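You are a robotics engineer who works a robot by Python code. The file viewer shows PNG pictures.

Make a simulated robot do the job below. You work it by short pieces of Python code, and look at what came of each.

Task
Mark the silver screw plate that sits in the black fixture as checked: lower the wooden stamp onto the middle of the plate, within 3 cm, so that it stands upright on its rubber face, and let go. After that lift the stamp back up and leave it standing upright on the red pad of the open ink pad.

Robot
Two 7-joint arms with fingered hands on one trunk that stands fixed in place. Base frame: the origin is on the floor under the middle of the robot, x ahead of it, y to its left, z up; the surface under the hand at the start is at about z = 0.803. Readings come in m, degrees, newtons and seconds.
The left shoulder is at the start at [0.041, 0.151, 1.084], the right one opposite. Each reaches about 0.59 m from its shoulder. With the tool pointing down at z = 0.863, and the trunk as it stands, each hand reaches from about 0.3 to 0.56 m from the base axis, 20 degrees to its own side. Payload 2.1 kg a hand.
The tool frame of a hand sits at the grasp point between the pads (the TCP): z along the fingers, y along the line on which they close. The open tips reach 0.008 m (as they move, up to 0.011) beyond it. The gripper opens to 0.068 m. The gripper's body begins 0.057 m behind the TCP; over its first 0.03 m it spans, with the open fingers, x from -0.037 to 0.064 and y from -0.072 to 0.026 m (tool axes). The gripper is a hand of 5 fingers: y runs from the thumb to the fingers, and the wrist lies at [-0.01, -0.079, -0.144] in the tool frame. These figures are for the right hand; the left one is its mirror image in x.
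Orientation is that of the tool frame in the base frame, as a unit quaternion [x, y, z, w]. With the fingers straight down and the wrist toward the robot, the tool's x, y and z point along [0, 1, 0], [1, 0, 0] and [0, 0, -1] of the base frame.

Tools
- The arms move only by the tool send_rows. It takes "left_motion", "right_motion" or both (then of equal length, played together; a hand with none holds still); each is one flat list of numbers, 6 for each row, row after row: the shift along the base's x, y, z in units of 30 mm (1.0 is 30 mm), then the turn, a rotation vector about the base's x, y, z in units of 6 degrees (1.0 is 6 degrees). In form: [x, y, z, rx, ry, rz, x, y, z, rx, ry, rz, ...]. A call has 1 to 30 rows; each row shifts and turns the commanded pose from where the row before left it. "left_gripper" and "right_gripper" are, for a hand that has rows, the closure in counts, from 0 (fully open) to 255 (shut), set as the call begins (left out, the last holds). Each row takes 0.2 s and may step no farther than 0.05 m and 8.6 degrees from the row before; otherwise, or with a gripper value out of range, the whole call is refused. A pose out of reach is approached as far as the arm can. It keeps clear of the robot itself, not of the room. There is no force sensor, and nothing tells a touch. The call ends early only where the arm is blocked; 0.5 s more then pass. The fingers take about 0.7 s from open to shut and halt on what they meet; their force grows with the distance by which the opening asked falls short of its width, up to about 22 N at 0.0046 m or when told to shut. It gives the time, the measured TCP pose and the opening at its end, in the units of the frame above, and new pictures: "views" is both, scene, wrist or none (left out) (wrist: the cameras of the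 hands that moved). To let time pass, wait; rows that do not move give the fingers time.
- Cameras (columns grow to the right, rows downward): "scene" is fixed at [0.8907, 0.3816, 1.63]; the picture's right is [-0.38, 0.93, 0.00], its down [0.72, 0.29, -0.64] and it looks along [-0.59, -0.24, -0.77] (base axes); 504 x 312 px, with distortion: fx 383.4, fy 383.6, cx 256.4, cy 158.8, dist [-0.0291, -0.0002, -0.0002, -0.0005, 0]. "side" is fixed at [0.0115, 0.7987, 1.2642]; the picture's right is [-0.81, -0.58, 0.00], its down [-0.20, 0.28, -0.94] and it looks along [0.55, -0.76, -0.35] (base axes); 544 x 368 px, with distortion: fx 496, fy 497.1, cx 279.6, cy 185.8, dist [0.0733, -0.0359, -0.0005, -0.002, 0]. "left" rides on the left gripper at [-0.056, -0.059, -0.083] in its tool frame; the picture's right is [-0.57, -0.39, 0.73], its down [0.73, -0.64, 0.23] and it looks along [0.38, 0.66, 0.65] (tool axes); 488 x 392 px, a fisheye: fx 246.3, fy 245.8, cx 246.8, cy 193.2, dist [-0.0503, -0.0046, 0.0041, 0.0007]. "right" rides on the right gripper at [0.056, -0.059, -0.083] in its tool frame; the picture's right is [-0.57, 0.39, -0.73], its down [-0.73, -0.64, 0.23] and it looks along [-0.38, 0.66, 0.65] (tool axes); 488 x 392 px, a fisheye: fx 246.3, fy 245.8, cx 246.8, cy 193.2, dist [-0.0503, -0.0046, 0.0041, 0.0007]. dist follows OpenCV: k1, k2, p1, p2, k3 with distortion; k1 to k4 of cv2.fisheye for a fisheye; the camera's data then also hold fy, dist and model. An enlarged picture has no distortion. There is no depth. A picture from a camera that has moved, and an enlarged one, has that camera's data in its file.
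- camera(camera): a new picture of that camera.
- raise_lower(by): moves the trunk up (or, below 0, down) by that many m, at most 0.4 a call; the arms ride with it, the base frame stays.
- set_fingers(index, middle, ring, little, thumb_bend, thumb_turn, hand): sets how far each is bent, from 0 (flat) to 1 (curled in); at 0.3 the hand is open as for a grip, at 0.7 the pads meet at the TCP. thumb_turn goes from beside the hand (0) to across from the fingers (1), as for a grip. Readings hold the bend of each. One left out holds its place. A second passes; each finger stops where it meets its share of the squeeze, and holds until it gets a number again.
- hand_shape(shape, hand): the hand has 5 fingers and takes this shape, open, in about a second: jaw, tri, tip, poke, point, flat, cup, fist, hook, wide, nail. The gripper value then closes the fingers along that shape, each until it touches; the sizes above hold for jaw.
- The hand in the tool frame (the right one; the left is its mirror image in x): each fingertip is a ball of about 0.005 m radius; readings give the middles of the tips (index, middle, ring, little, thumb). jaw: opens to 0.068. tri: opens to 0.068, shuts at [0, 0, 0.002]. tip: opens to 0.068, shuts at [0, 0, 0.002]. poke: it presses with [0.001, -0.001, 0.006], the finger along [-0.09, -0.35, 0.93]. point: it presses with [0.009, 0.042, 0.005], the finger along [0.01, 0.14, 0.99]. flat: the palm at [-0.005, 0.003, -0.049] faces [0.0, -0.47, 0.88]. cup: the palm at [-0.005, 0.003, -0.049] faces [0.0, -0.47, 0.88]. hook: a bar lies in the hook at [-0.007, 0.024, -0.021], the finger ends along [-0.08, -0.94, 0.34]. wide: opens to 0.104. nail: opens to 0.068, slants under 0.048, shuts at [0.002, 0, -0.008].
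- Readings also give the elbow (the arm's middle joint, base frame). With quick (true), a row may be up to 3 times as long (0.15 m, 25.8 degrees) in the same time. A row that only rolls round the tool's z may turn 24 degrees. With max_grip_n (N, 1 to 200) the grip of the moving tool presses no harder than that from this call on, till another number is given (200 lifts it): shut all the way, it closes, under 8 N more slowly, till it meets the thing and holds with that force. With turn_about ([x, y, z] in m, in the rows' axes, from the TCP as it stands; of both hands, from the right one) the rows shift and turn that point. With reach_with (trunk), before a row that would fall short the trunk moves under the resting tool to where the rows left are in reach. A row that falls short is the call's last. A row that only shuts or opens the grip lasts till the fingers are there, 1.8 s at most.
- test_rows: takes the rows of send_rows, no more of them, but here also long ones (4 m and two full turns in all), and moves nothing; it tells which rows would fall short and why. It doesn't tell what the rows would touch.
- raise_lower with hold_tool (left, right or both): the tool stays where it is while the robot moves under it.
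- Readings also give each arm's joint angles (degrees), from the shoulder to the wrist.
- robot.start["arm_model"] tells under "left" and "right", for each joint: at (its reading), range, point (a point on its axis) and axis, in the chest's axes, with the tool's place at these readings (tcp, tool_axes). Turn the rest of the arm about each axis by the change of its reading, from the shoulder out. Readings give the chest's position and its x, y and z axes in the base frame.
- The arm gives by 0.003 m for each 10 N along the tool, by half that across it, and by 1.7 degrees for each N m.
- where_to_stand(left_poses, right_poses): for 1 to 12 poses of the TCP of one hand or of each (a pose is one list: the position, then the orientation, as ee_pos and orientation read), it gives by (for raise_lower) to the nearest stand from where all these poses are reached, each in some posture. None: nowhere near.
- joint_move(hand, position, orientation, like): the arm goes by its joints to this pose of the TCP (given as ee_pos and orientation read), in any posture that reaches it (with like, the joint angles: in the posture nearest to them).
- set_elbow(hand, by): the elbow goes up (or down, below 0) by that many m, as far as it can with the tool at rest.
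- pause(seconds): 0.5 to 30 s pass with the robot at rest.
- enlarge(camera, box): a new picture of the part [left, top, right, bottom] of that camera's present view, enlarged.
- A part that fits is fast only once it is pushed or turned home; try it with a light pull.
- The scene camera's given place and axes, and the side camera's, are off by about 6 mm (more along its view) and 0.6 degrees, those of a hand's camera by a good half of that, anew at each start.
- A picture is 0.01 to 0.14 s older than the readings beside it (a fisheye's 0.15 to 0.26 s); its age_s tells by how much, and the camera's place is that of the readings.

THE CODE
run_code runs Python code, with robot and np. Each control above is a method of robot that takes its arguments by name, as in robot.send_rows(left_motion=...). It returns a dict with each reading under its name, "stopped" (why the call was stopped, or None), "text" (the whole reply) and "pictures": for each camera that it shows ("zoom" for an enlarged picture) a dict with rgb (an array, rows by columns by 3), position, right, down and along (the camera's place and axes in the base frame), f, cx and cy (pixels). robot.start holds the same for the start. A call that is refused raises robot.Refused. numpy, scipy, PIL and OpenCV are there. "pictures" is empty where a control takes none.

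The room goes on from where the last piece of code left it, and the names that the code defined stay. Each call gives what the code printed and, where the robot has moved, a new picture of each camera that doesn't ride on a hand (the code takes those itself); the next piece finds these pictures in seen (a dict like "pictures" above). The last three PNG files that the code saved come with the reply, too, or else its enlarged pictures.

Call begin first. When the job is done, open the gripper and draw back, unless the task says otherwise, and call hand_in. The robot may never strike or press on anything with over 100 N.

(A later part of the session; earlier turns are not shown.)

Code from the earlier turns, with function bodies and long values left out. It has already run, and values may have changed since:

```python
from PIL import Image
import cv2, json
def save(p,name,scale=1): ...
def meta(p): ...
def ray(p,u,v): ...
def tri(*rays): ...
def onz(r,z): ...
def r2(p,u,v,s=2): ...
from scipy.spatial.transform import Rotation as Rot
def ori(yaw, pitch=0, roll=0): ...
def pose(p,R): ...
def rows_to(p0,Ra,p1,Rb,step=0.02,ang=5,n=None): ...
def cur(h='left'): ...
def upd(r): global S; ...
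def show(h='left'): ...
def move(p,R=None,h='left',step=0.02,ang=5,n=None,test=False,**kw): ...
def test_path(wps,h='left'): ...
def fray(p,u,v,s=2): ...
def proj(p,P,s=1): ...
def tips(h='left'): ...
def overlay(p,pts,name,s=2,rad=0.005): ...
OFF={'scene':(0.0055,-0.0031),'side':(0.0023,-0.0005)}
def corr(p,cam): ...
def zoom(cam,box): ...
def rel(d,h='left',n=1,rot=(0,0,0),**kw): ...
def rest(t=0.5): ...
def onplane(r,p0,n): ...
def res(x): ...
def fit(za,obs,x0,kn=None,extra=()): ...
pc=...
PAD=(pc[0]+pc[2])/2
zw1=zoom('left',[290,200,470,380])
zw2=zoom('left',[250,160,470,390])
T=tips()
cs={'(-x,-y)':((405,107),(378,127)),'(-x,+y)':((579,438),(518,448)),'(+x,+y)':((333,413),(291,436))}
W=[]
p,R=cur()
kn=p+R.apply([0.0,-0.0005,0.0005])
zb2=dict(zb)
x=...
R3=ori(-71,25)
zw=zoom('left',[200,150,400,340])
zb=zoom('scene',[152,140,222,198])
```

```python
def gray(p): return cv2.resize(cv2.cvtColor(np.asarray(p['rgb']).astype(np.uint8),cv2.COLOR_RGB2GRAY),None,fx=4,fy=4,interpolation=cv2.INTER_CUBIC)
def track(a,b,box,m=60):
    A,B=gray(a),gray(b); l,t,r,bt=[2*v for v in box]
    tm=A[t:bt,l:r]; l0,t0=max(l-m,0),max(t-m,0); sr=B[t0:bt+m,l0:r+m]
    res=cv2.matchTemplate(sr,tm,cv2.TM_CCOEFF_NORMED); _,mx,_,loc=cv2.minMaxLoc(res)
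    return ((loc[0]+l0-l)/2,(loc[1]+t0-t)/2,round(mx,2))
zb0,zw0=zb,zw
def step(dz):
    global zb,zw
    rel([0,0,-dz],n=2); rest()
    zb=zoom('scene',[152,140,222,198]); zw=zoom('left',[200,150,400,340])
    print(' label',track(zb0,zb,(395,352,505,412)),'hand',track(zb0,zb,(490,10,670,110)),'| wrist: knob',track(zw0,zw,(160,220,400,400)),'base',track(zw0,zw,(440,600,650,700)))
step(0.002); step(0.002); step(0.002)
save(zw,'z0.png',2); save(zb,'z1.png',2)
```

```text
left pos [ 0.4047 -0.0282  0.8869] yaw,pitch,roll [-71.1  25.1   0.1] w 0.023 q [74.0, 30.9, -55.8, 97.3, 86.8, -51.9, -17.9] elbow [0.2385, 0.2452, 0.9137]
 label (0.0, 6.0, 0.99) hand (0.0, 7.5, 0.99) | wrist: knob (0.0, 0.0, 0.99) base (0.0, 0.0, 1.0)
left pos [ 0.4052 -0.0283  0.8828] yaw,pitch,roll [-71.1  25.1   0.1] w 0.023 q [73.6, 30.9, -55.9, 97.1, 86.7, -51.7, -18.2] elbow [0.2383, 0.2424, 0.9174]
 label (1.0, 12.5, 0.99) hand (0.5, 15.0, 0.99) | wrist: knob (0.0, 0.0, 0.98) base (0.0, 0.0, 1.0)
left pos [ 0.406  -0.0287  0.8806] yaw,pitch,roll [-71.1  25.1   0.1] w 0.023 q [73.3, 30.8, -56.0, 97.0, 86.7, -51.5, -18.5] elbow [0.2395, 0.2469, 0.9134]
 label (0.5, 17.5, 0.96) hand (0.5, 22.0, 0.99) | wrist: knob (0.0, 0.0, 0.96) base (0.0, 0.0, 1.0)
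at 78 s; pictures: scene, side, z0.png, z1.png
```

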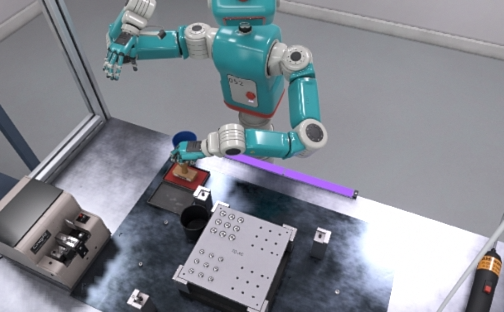

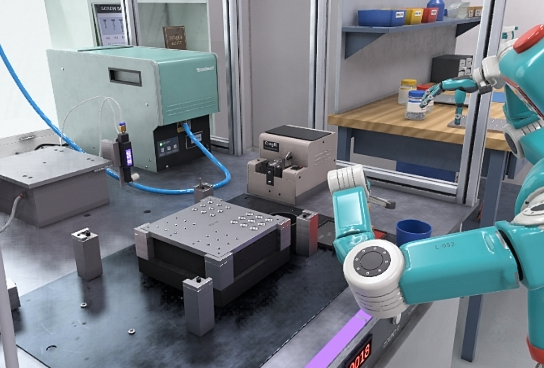

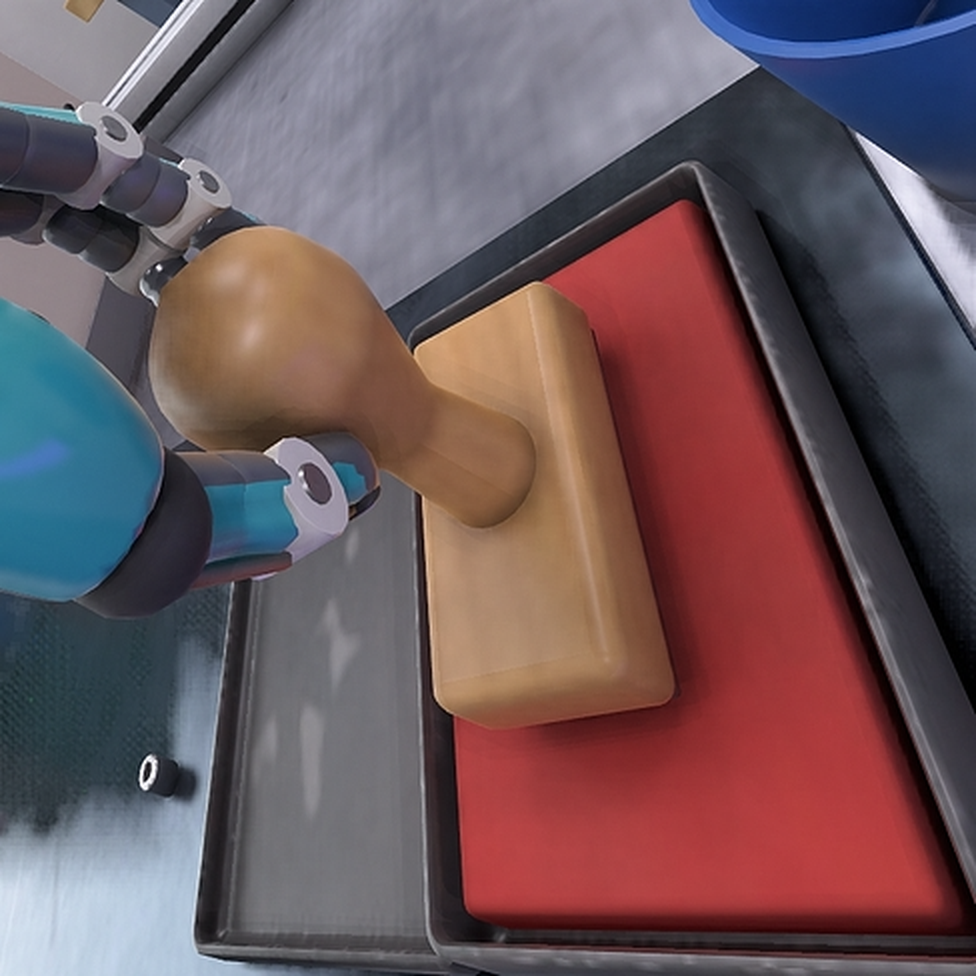

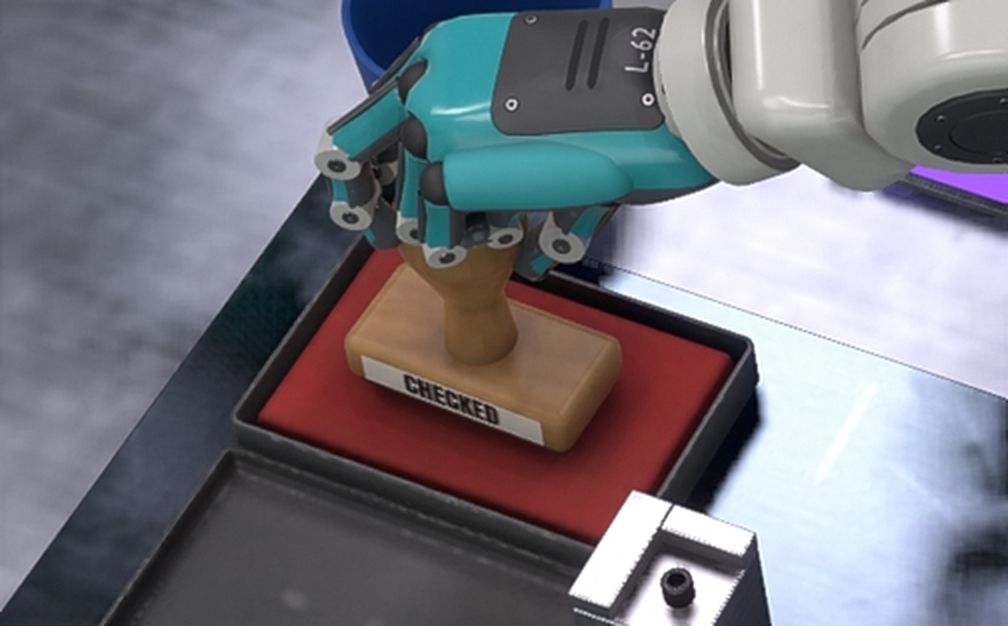

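```python
for i in range(3):
    step(0.0015)
    k=track(zw0,zw,(160,220,400,400)); b=track(zw0,zw,(440,600,650,700))
    if np.hypot(*k[:2])>=2.5 or np.hypot(*b[:2])>=2.5: break
save(zw,'z0.png',2); save(zb,'z1.png',2)
```

```text
left pos [ 0.4047 -0.0275  0.8805] yaw,pitch,roll [-71.1  25.1   0.1] w 0.0229 q [73.1, 31.0, -55.9, 97.0, 86.7, -51.3, -18.8] elbow [0.2382, 0.2453, 0.9146]
 label (4.5, 19.5, 0.94) hand (4.5, 28.0, 0.99) | wrist: knob (0.0, -0.5, 0.94) base (6.0, -5.5, 0.99)
at 79 s; pictures: scene, side, z0.png, z1.png
```

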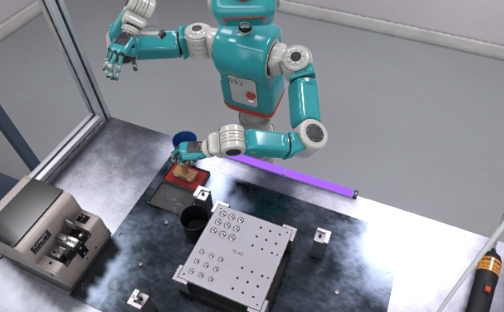

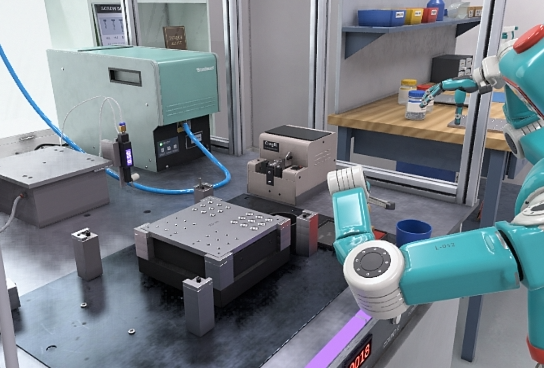

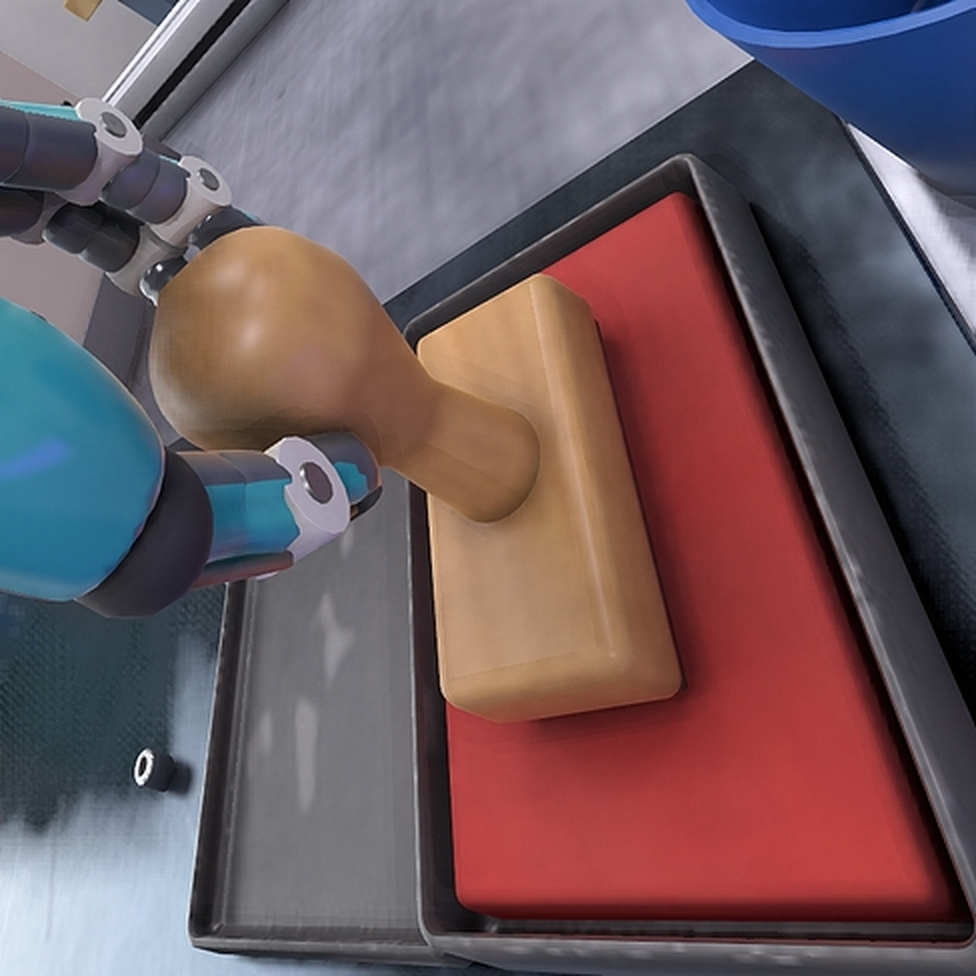

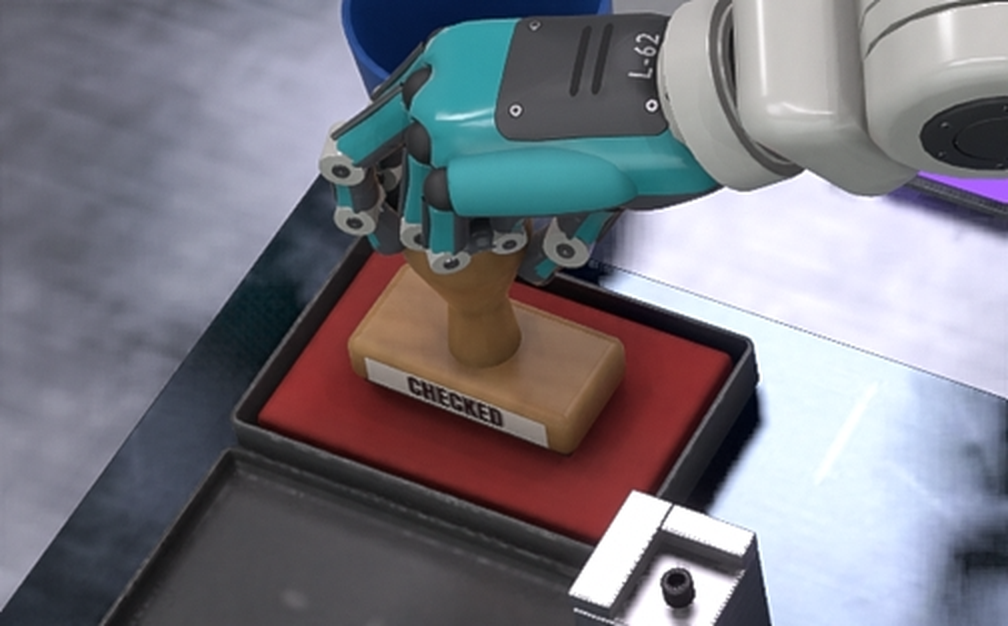

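```python
step(0.0008)
rel([0,0,0],n=4,left_gripper=110)
rel([0,0,0],n=3,left_gripper=0); rest()
zb=zoom('scene',[152,140,222,198]); save(zb,'z0.png',2); print(track(zb0,zb,(395,352,505,412)))
rel([0,0,0.05],n=6); rel([0,0,0.06],n=4); rest()
zb=zoom('scene',[152,140,222,198]); save(zb,'z1.png',2); print(track(zb0,zb,(395,352,505,412)))
```

```text
left pos [ 0.4047 -0.0275  0.8803] yaw,pitch,roll [-71.1  25.1   0.1] w 0.023 q [73.0, 31.0, -55.9, 97.0, 86.7, -51.3, -18.8] elbow [0.2382, 0.2453, 0.9146]
 label (4.5, 19.5, 0.94) hand (4.5, 28.0, 0.99) | wrist: knob (0.0, -0.5, 0.94) base (6.0, -5.5, 0.99)
left pos [ 0.4043 -0.0289  0.8779] yaw,pitch,roll [-71.1  25.1   0.1] w 0.0404 q [72.9, 31.0, -56.0, 97.2, 86.5, -51.2, -18.6] elbow [0.2372, 0.2442, 0.911]
left pos [ 0.4043 -0.0289  0.8779] yaw,pitch,roll [-71.1  25.1   0.1] w 0.0654 q [72.9, 31.0, -56.0, 97.2, 86.5, -51.2, -18.6] elbow [0.2372, 0.2442, 0.911]
(12.0, 19.5, 0.9)
left pos [ 0.4038 -0.0297  0.9286] yaw,pitch,roll [-71.   25.1   0. ] w 0.0654 q [82.3, 30.3, -55.5, 96.1, 90.4, -55.9, -13.8] elbow [0.2504, 0.2446, 0.9401]
left pos [ 0.4049 -0.0276  0.9908] yaw,pitch,roll [-71.1  25.1   0.1] w 0.0654 q [92.3, 26.9, -52.1, 90.3, 94.6, -63.6, -11.0] elbow [0.2558, 0.2302, 0.9751]
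(12.0, 19.5, 0.89)
at 87 s; pictures: scene, side, z0.png, z1.png
```

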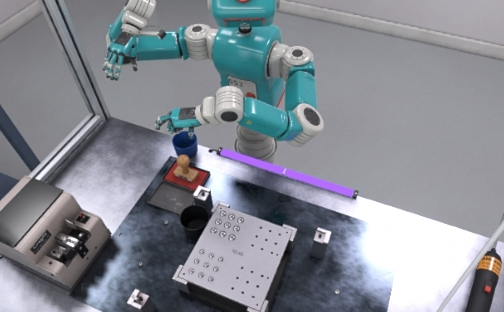

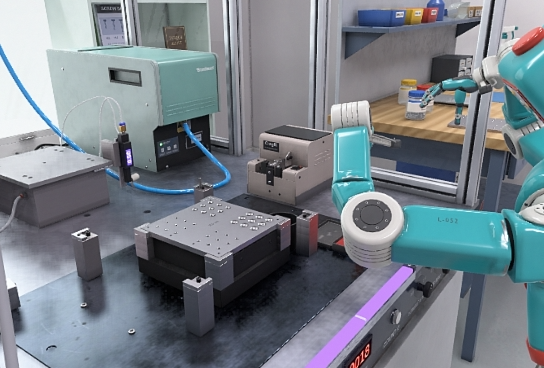

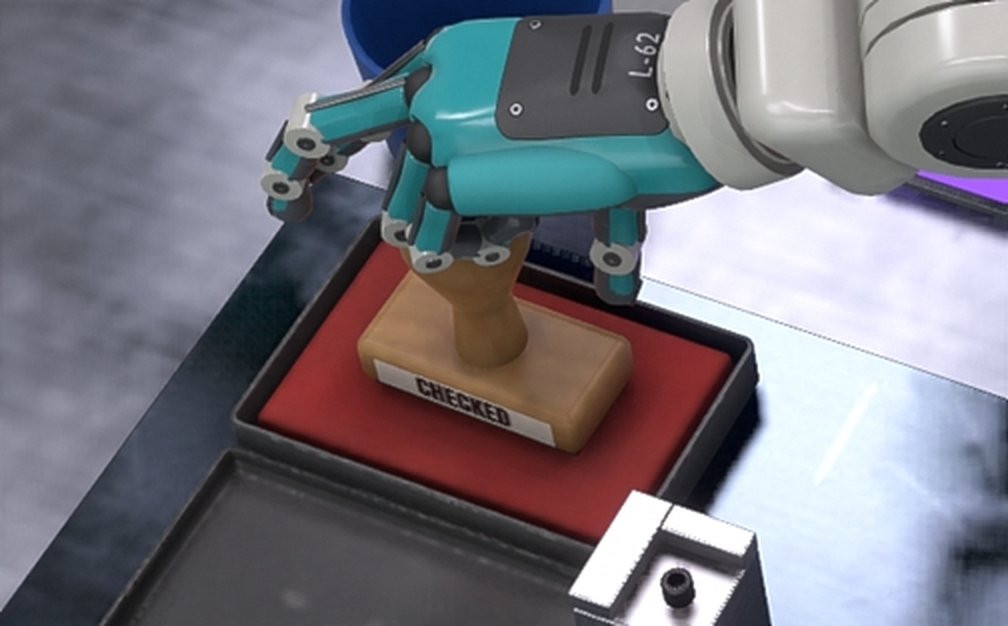

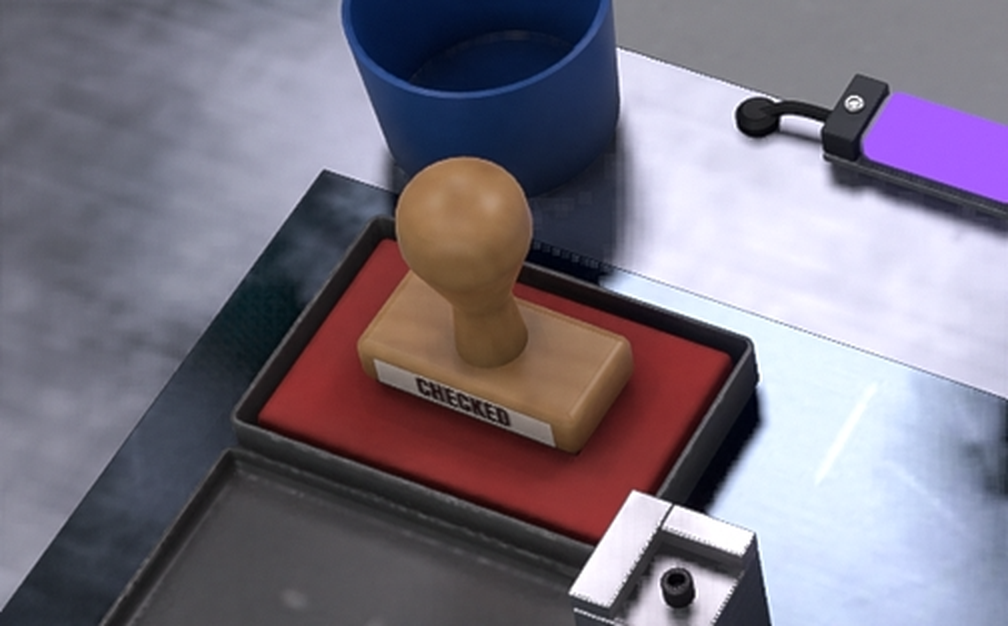

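```python
test_path([((0.38,0.12,1.05),ori(-35,22)),((0.34,0.25,1.07),ori(0,15))])
move((0.38,0.12,1.05),ori(-35,22),step=0.02,ang=4)
move((0.34,0.25,1.07),ori(0,15),step=0.02,ang=4)
upd(robot.raise_lower(by=0.1)); rest(2); show(); show('right')
zs=zoom('side',[300,185,420,280]); save(zs,'z0.png',2)
zb=zoom('scene',[130,120,350,312]); save(zb,'z1.png',2)
a=np.asarray(robot.start['pictures']['scene']['rgb']); b=np.asarray(robot.camera(camera='scene')['pictures']['scene']['rgb'])
Image.fromarray(np.vstack([a,b]).astype(np.uint8)).resize((1008,1248),Image.LANCZOS).save('z2.png')
```

```text
every row is in reach
left pos [0.3806 0.1198 1.0473] yaw,pitch,roll [-35.2  22.1   0.2] w 0.0654 q [104.5, 55.3, -48.2, 109.1, 87.5, -77.2, 21.5] elbow [0.193, 0.3186, 1.0112]
left pos [0.3381 0.2508 1.0717] yaw,pitch,roll [ 0.5 14.8 -0.1] w 0.0654 q [115.5, 68.5, -47.0, 107.9, 80.8, -102.9, 33.8] elbow [0.1411, 0.3452, 1.0233]
left pos [0.3402 0.2507 1.1707] yaw,pitch,roll [ 0.2 14.8 -0. ] w 0.0654 q [98.2, 59.4, -28.5, 105.3, 70.9, -111.0, 29.6] elbow [0.1659, 0.3334, 1.1138]
right pos [ 0.3287 -0.2011  1.1508] yaw,pitch,roll [ 0.2 20.  -0. ] w 0.0678 q [90.2, 55.6, -23.5, 123.1, 68.1, -112.5, 43.9] elbow [0.1739, -0.3249, 1.096]
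at 96 s; pictures: scene, side, z0.png, z1.png, z2.png
```

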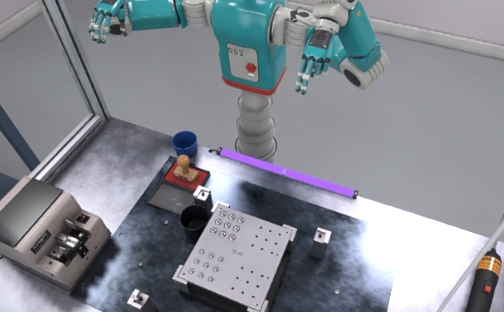

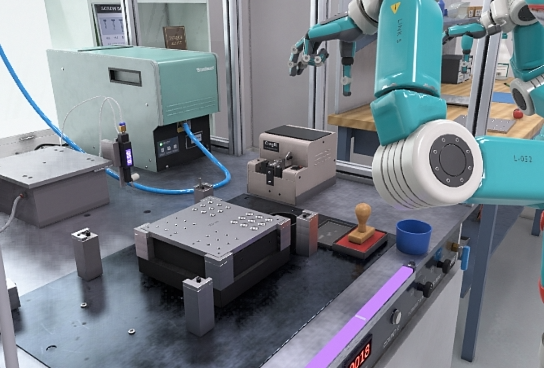

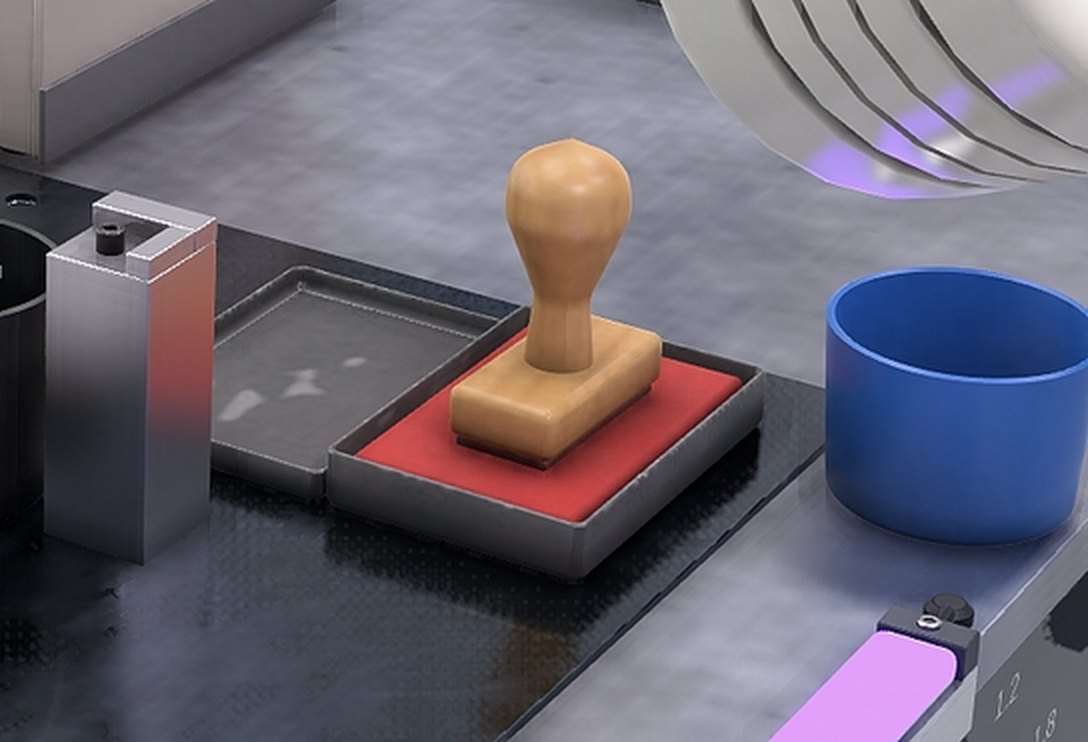

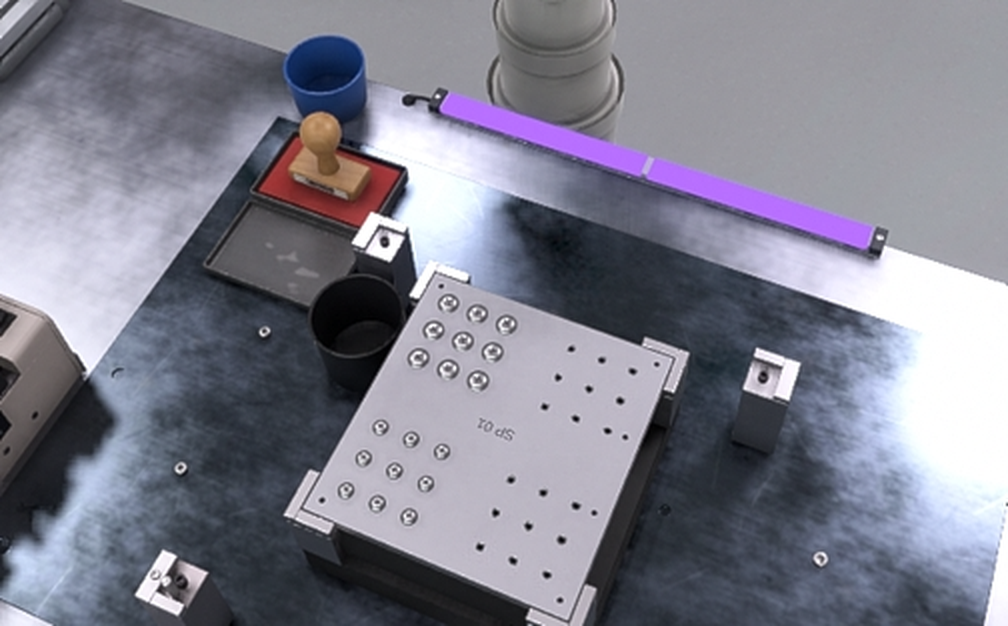

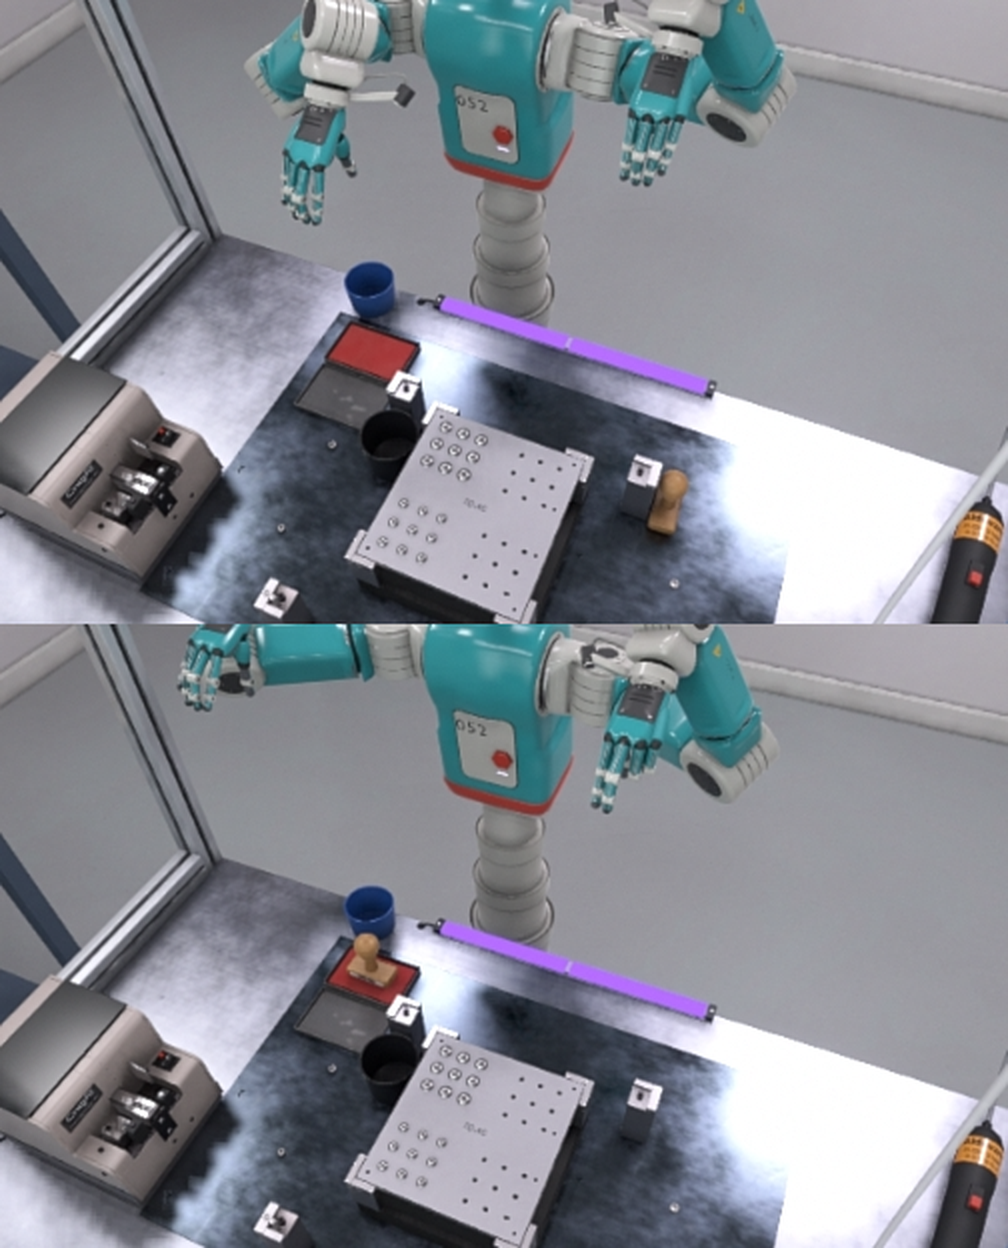

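Request:
hand_in()

```text
Handed in.
```

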